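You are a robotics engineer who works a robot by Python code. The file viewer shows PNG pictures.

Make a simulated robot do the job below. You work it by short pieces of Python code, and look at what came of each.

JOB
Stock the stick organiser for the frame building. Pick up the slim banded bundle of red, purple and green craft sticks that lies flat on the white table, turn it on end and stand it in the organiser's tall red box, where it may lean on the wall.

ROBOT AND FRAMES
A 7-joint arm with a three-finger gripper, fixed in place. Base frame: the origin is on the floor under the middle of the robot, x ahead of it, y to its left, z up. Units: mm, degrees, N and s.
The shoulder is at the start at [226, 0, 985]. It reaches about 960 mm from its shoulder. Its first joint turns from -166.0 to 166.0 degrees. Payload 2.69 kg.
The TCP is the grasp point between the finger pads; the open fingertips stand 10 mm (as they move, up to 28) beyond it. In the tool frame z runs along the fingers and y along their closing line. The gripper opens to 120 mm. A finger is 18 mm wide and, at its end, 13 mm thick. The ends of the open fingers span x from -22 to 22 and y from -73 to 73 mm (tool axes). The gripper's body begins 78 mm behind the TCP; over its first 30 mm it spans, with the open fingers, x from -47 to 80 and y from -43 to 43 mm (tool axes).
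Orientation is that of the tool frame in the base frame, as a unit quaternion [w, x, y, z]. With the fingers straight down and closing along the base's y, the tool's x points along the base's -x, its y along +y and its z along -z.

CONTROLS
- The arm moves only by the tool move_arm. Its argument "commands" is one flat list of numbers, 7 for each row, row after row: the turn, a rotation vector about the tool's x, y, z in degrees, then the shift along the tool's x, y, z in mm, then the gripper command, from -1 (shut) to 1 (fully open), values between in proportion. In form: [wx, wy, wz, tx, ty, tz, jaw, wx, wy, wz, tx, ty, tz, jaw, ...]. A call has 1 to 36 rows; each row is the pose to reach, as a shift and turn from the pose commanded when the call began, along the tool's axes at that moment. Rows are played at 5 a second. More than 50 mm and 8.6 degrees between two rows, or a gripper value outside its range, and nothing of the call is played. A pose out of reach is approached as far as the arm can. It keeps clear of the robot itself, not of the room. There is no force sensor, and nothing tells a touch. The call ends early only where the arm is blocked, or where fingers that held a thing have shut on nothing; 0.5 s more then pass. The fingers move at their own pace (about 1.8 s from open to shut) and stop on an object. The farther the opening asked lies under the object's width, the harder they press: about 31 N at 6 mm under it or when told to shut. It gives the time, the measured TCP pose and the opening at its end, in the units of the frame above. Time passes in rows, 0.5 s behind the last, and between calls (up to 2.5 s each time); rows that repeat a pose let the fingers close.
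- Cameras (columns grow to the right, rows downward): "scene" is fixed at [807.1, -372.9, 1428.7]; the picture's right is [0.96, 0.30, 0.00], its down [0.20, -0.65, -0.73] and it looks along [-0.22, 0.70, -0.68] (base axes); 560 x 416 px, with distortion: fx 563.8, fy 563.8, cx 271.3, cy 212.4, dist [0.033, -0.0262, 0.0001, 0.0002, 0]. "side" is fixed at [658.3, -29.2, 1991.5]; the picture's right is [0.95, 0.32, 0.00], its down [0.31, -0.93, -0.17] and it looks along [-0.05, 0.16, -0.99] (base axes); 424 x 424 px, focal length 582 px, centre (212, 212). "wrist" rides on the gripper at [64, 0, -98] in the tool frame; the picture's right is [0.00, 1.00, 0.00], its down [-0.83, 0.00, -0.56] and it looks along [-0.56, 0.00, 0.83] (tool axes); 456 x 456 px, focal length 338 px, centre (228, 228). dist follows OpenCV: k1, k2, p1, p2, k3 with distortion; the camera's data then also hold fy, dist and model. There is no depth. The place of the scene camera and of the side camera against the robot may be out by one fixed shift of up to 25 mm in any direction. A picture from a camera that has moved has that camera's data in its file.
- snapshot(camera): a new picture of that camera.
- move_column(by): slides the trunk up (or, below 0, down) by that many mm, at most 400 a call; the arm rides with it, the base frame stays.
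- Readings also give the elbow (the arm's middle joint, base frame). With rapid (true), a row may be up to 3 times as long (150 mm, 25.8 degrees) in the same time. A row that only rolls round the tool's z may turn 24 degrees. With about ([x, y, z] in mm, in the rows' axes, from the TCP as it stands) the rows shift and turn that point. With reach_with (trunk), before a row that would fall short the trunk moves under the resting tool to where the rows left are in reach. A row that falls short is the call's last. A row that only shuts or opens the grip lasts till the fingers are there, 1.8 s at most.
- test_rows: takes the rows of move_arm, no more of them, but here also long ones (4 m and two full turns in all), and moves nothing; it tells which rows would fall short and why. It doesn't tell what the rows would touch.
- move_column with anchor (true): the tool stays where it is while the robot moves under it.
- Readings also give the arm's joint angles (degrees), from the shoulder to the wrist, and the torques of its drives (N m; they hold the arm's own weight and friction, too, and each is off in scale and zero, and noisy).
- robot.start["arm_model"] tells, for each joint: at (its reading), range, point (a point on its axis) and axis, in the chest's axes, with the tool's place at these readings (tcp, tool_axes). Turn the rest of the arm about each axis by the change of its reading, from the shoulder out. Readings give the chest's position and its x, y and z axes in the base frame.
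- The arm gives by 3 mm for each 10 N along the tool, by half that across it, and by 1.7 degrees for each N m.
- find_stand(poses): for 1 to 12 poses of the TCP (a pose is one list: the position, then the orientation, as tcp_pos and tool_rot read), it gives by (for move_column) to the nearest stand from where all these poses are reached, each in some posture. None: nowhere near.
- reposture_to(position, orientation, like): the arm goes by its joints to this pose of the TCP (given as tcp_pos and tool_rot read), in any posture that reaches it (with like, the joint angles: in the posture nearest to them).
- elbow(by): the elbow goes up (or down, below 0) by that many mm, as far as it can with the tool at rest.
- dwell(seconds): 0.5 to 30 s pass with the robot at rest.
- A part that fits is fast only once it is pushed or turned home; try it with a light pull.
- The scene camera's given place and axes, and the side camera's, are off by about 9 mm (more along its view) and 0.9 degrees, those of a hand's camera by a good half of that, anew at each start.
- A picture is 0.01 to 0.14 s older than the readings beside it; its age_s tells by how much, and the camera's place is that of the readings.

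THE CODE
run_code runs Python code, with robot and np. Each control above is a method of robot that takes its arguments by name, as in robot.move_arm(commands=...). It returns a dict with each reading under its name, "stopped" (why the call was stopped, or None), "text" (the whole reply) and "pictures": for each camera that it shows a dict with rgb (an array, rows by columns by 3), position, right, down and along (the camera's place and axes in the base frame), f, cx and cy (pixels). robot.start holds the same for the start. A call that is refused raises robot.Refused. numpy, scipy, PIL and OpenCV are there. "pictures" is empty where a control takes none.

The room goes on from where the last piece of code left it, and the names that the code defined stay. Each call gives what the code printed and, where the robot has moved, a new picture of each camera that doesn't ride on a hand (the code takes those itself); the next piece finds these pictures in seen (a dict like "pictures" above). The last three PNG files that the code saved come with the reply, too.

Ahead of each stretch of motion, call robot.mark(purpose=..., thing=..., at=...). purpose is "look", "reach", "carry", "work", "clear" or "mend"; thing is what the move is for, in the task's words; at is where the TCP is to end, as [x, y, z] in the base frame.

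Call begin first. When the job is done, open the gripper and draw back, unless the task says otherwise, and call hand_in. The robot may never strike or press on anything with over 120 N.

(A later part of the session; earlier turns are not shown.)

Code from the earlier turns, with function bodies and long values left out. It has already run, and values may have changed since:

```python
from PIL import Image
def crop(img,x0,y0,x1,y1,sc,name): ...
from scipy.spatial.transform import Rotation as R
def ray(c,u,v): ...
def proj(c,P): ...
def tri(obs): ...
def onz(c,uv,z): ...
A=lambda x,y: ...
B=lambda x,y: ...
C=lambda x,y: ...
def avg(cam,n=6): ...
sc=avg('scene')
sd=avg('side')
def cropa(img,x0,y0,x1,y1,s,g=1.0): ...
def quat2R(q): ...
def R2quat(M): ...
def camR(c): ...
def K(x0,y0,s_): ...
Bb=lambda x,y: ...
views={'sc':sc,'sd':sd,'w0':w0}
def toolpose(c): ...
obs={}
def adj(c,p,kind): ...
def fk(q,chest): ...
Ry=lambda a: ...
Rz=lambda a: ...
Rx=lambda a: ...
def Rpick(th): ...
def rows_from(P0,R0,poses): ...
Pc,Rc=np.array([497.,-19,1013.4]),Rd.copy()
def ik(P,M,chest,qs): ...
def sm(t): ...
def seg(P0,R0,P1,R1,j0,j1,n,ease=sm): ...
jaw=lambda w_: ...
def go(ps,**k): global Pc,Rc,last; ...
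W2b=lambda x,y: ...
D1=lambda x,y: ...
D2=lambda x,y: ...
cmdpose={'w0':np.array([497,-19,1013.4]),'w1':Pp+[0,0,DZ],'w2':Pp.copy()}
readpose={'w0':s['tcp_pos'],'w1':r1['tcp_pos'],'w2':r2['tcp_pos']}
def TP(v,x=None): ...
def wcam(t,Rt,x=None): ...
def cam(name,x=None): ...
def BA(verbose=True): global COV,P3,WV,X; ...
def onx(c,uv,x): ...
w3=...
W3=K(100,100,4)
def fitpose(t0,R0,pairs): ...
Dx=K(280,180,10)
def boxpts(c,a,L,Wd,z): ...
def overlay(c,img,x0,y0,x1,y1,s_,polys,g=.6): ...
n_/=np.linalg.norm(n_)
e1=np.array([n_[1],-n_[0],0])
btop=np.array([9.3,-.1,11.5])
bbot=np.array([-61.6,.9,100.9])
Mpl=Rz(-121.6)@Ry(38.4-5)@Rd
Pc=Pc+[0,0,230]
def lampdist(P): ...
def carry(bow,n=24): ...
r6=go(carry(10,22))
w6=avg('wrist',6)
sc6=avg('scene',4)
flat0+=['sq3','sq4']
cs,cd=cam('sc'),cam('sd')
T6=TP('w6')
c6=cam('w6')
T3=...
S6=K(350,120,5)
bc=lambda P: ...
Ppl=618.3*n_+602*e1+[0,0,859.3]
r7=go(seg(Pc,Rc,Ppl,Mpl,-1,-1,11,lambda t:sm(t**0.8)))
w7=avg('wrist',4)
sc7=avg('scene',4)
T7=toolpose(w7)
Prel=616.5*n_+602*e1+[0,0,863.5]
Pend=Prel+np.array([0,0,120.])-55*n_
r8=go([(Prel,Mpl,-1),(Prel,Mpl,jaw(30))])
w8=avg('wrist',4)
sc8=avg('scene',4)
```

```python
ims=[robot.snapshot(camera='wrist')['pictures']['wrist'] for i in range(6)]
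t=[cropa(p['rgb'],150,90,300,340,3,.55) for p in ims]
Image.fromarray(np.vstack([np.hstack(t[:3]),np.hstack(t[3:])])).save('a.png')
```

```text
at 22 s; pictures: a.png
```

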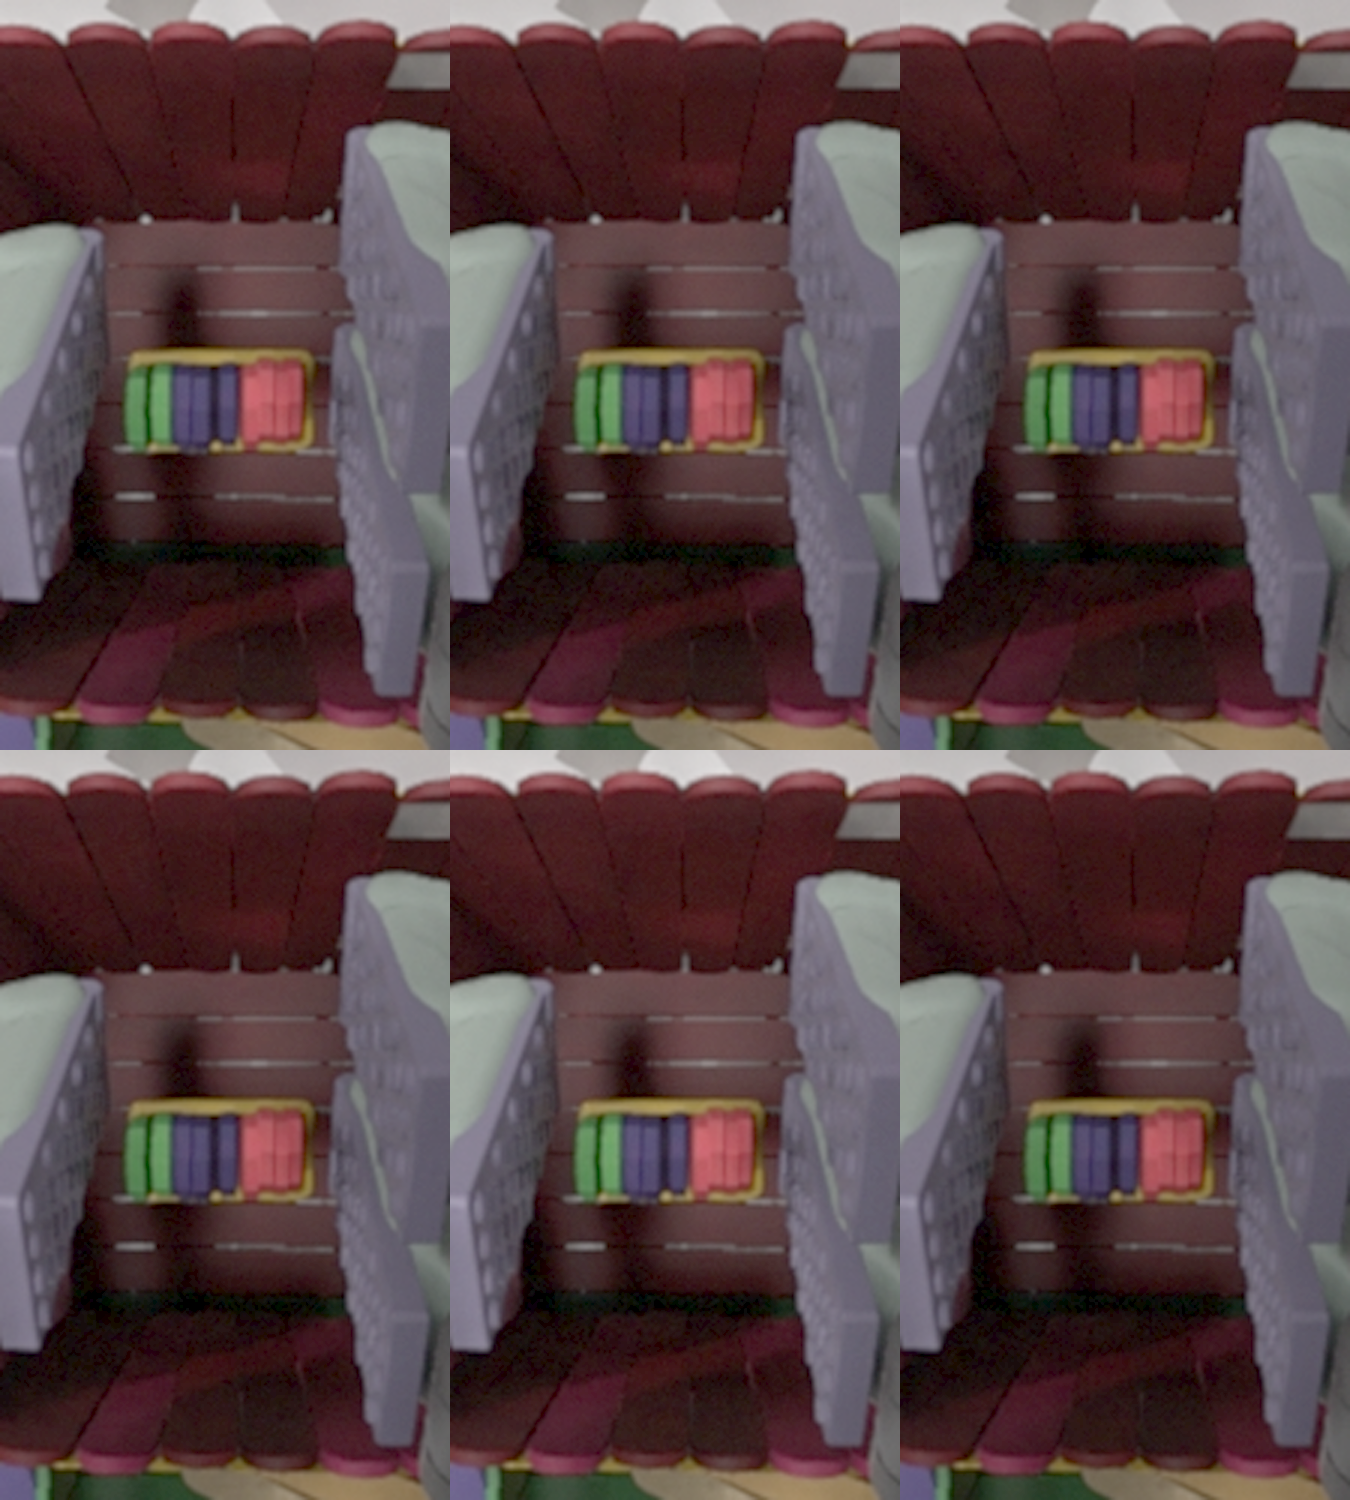

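```python
Pend=np.array([775.,165,985])
robot.mark(purpose='clear',thing='banded bundle of craft sticks',at=[float(v) for v in Pend])
B0,B1,B2,B3=Pc.copy(),Pc+[0,0,70],Pc+[0,0,105]-15*n_,Pend
ps=[];N=14
for k in range(1,N+1):
    t=sm(k/N);P=(1-t)**3*B0+3*(1-t)**2*t*B1+3*(1-t)*t*t*B2+t**3*B3
    ps.append((P,Mpl,jaw(30) if k<=6 else min(1,jaw(30+90*(k-6)/7))))
    print(bc(P),round(ps[-1][2],2))
t=robot.test_rows(commands=rows_from(Pc,Rc,ps))['text'];print(t)
if t.startswith('every'):
    r9=go(ps)
    w9=avg('wrist',4); sc9=avg('scene',4); sd9=avg('side',4)
    Image.fromarray(cropa(w9['rgb'],0,0,456,456,2,.6)).save('a.png')
    Image.fromarray(np.hstack([cropa(sc['rgb'],350,180,490,370,5,.6),cropa(sc9['rgb'],350,180,490,370,5,.6)])).save('b.png')
    Image.fromarray(np.hstack([cropa(sd['rgb'],200,110,400,340,4,.6),cropa(sd9['rgb'],200,110,400,340,4,.6)])).save('c.png')
```

```text
[602.  616.5 866.5] -0.5
[602.  616.4 874.8] -0.5
[602.  615.8 886.9] -0.5
[601.8 614.5 901.1] -0.5
[601.3 612.1 916.2] -0.5
[600.3 608.  930.9] -0.5
[598.5 602.1 944.3] -0.29
[595.7 594.4 955.9] -0.07
[591.9 585.  965.4] 0.14
[587.4 574.7 972.9] 0.36
[582.6 564.4 978.4] 0.57
[578.1 555.3 982.1] 0.79
[574.9 548.9 984.3] 1
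[573.7 546.5 985. ] 1
every row is in reach
t: 24.6
tcp_pos: [773.4, 165.1, 985.0]
tool_rot: [-0.138, 0.836, 0.467, 0.253]
width: 119.8
joint angles: [-58.9, 112.5, 73.7, 94.9, -80.0, -106.4, 88.6]
joint torques: [-0.17, 17.97, -9.13, -4.14, 0.84, -0.03, 0.09]
elbow: [425.0, 264.8, 1084.6]
joints allow a turn about the tool's z of: [80.0, -260.0]
trunk travel left (down, up): [-517.0, 97.0]
chest position: [125.7, 1.2, 938.8]
chest axes: [[1.0, 0.0, 0.0001], [0.0, 1.0, -0.0001], [-0.0001, 0.0001, 1.0]]
cmd [775. 165. 985.] rot err [-0.3  0.1 -0.1]
at 25 s; pictures: scene, side, a.png, b.png, c.png
```

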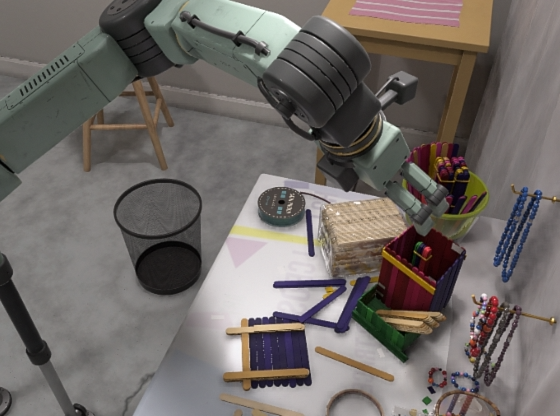

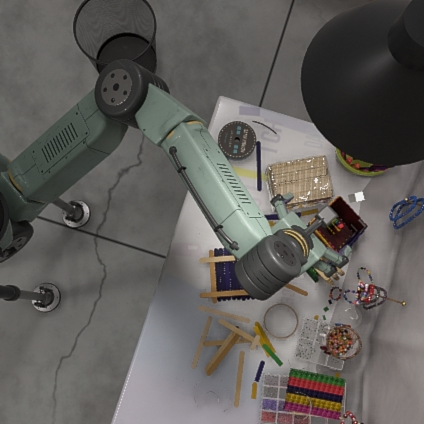

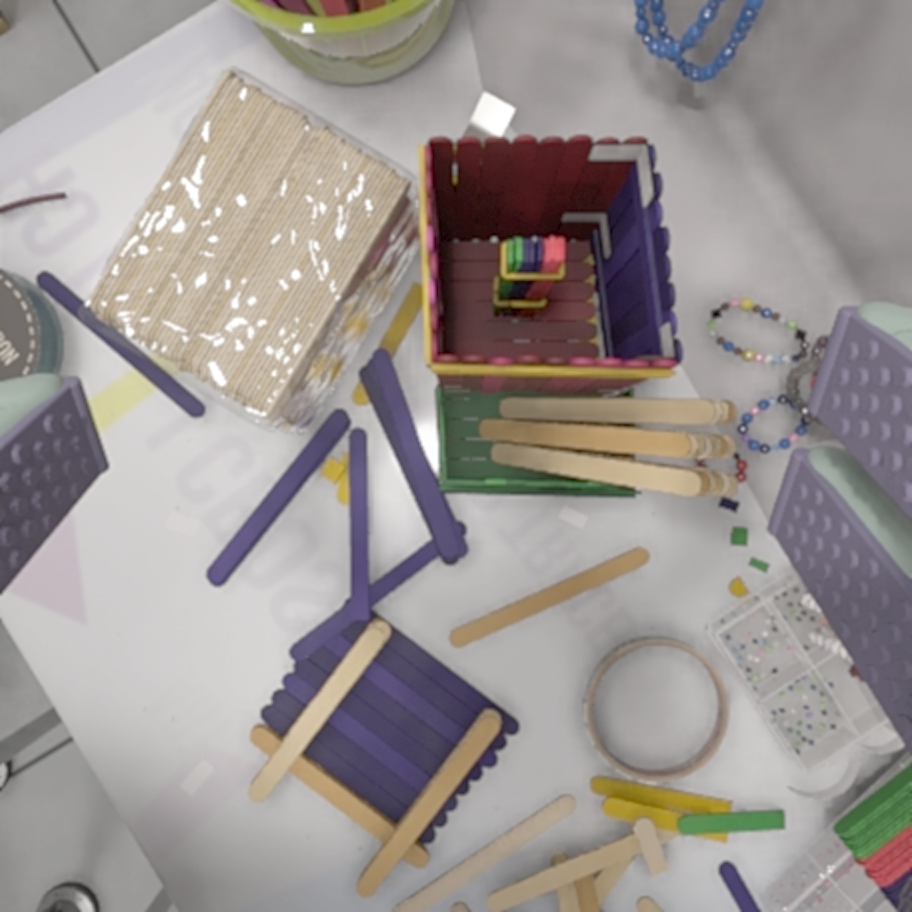

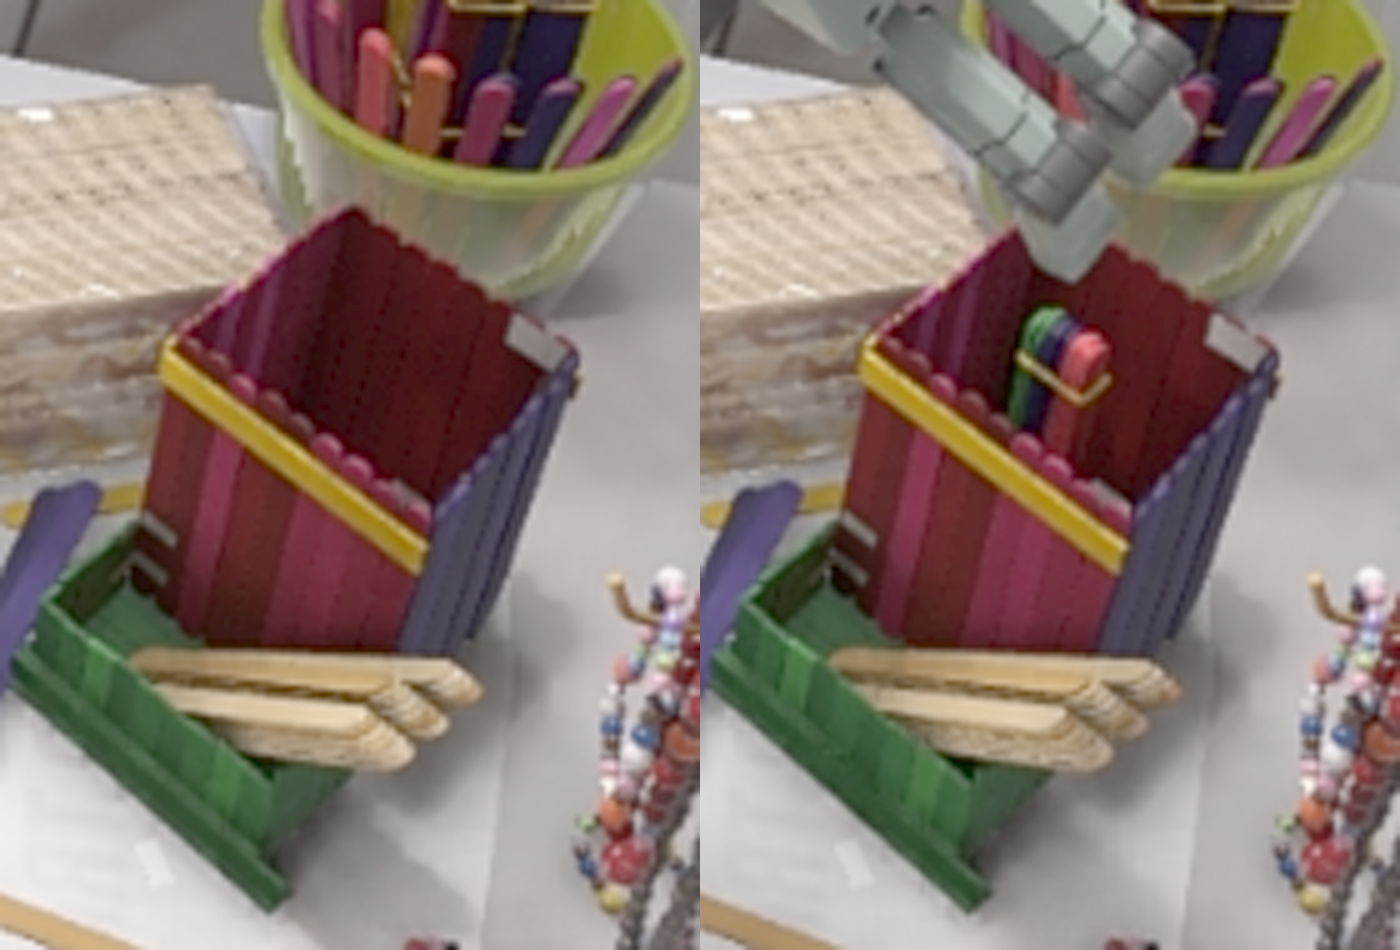

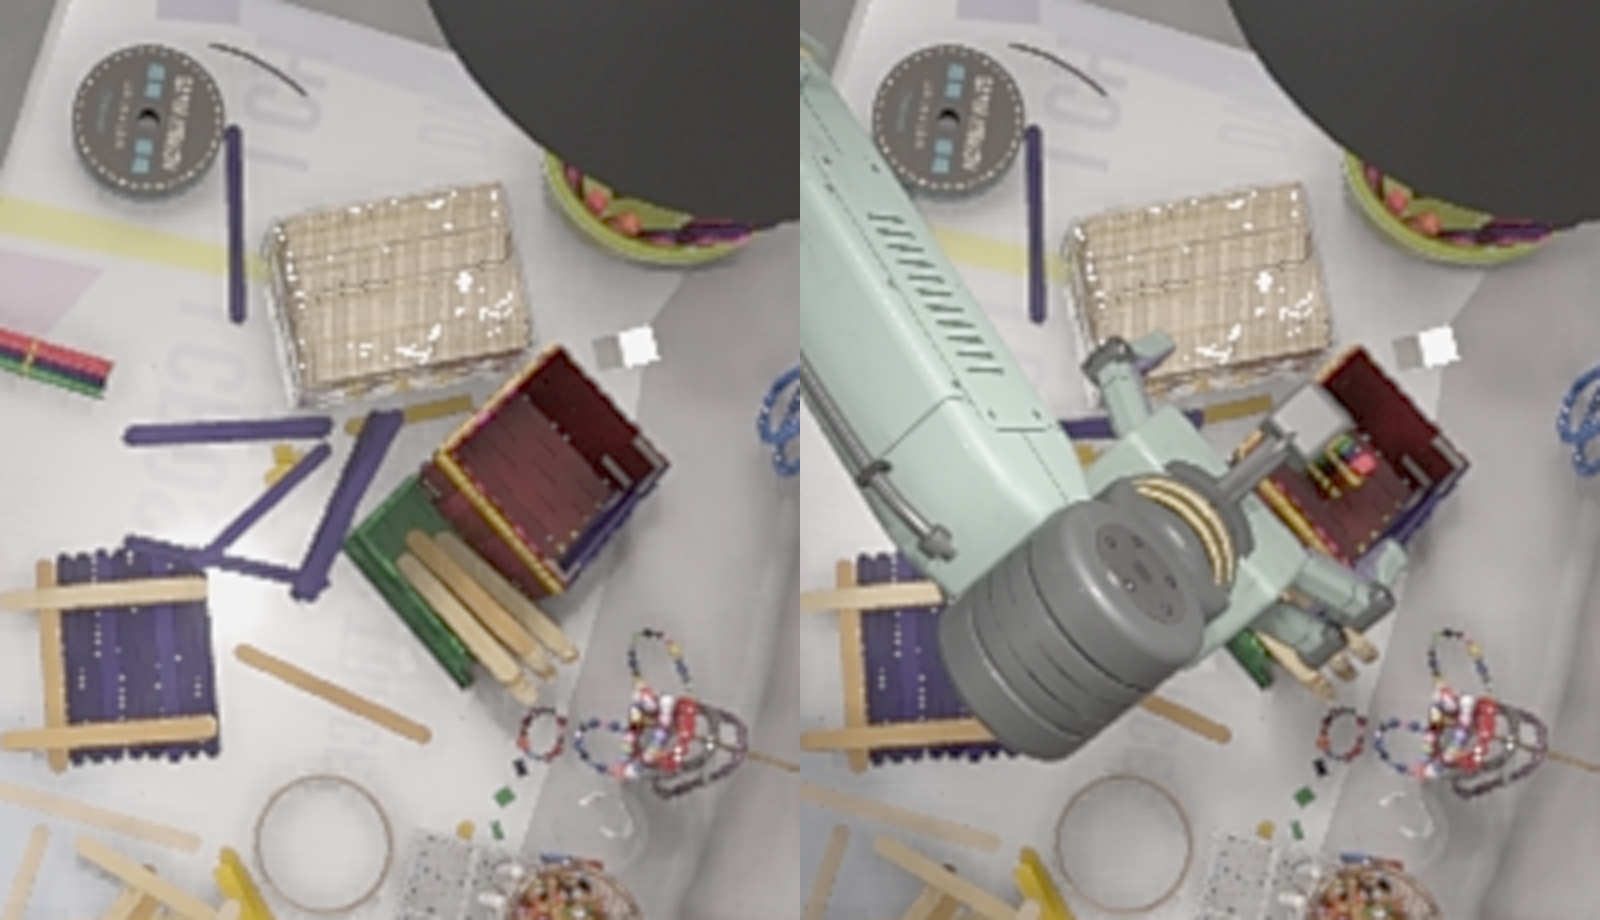

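Request:
hand_in()

```text
Handed in.
```

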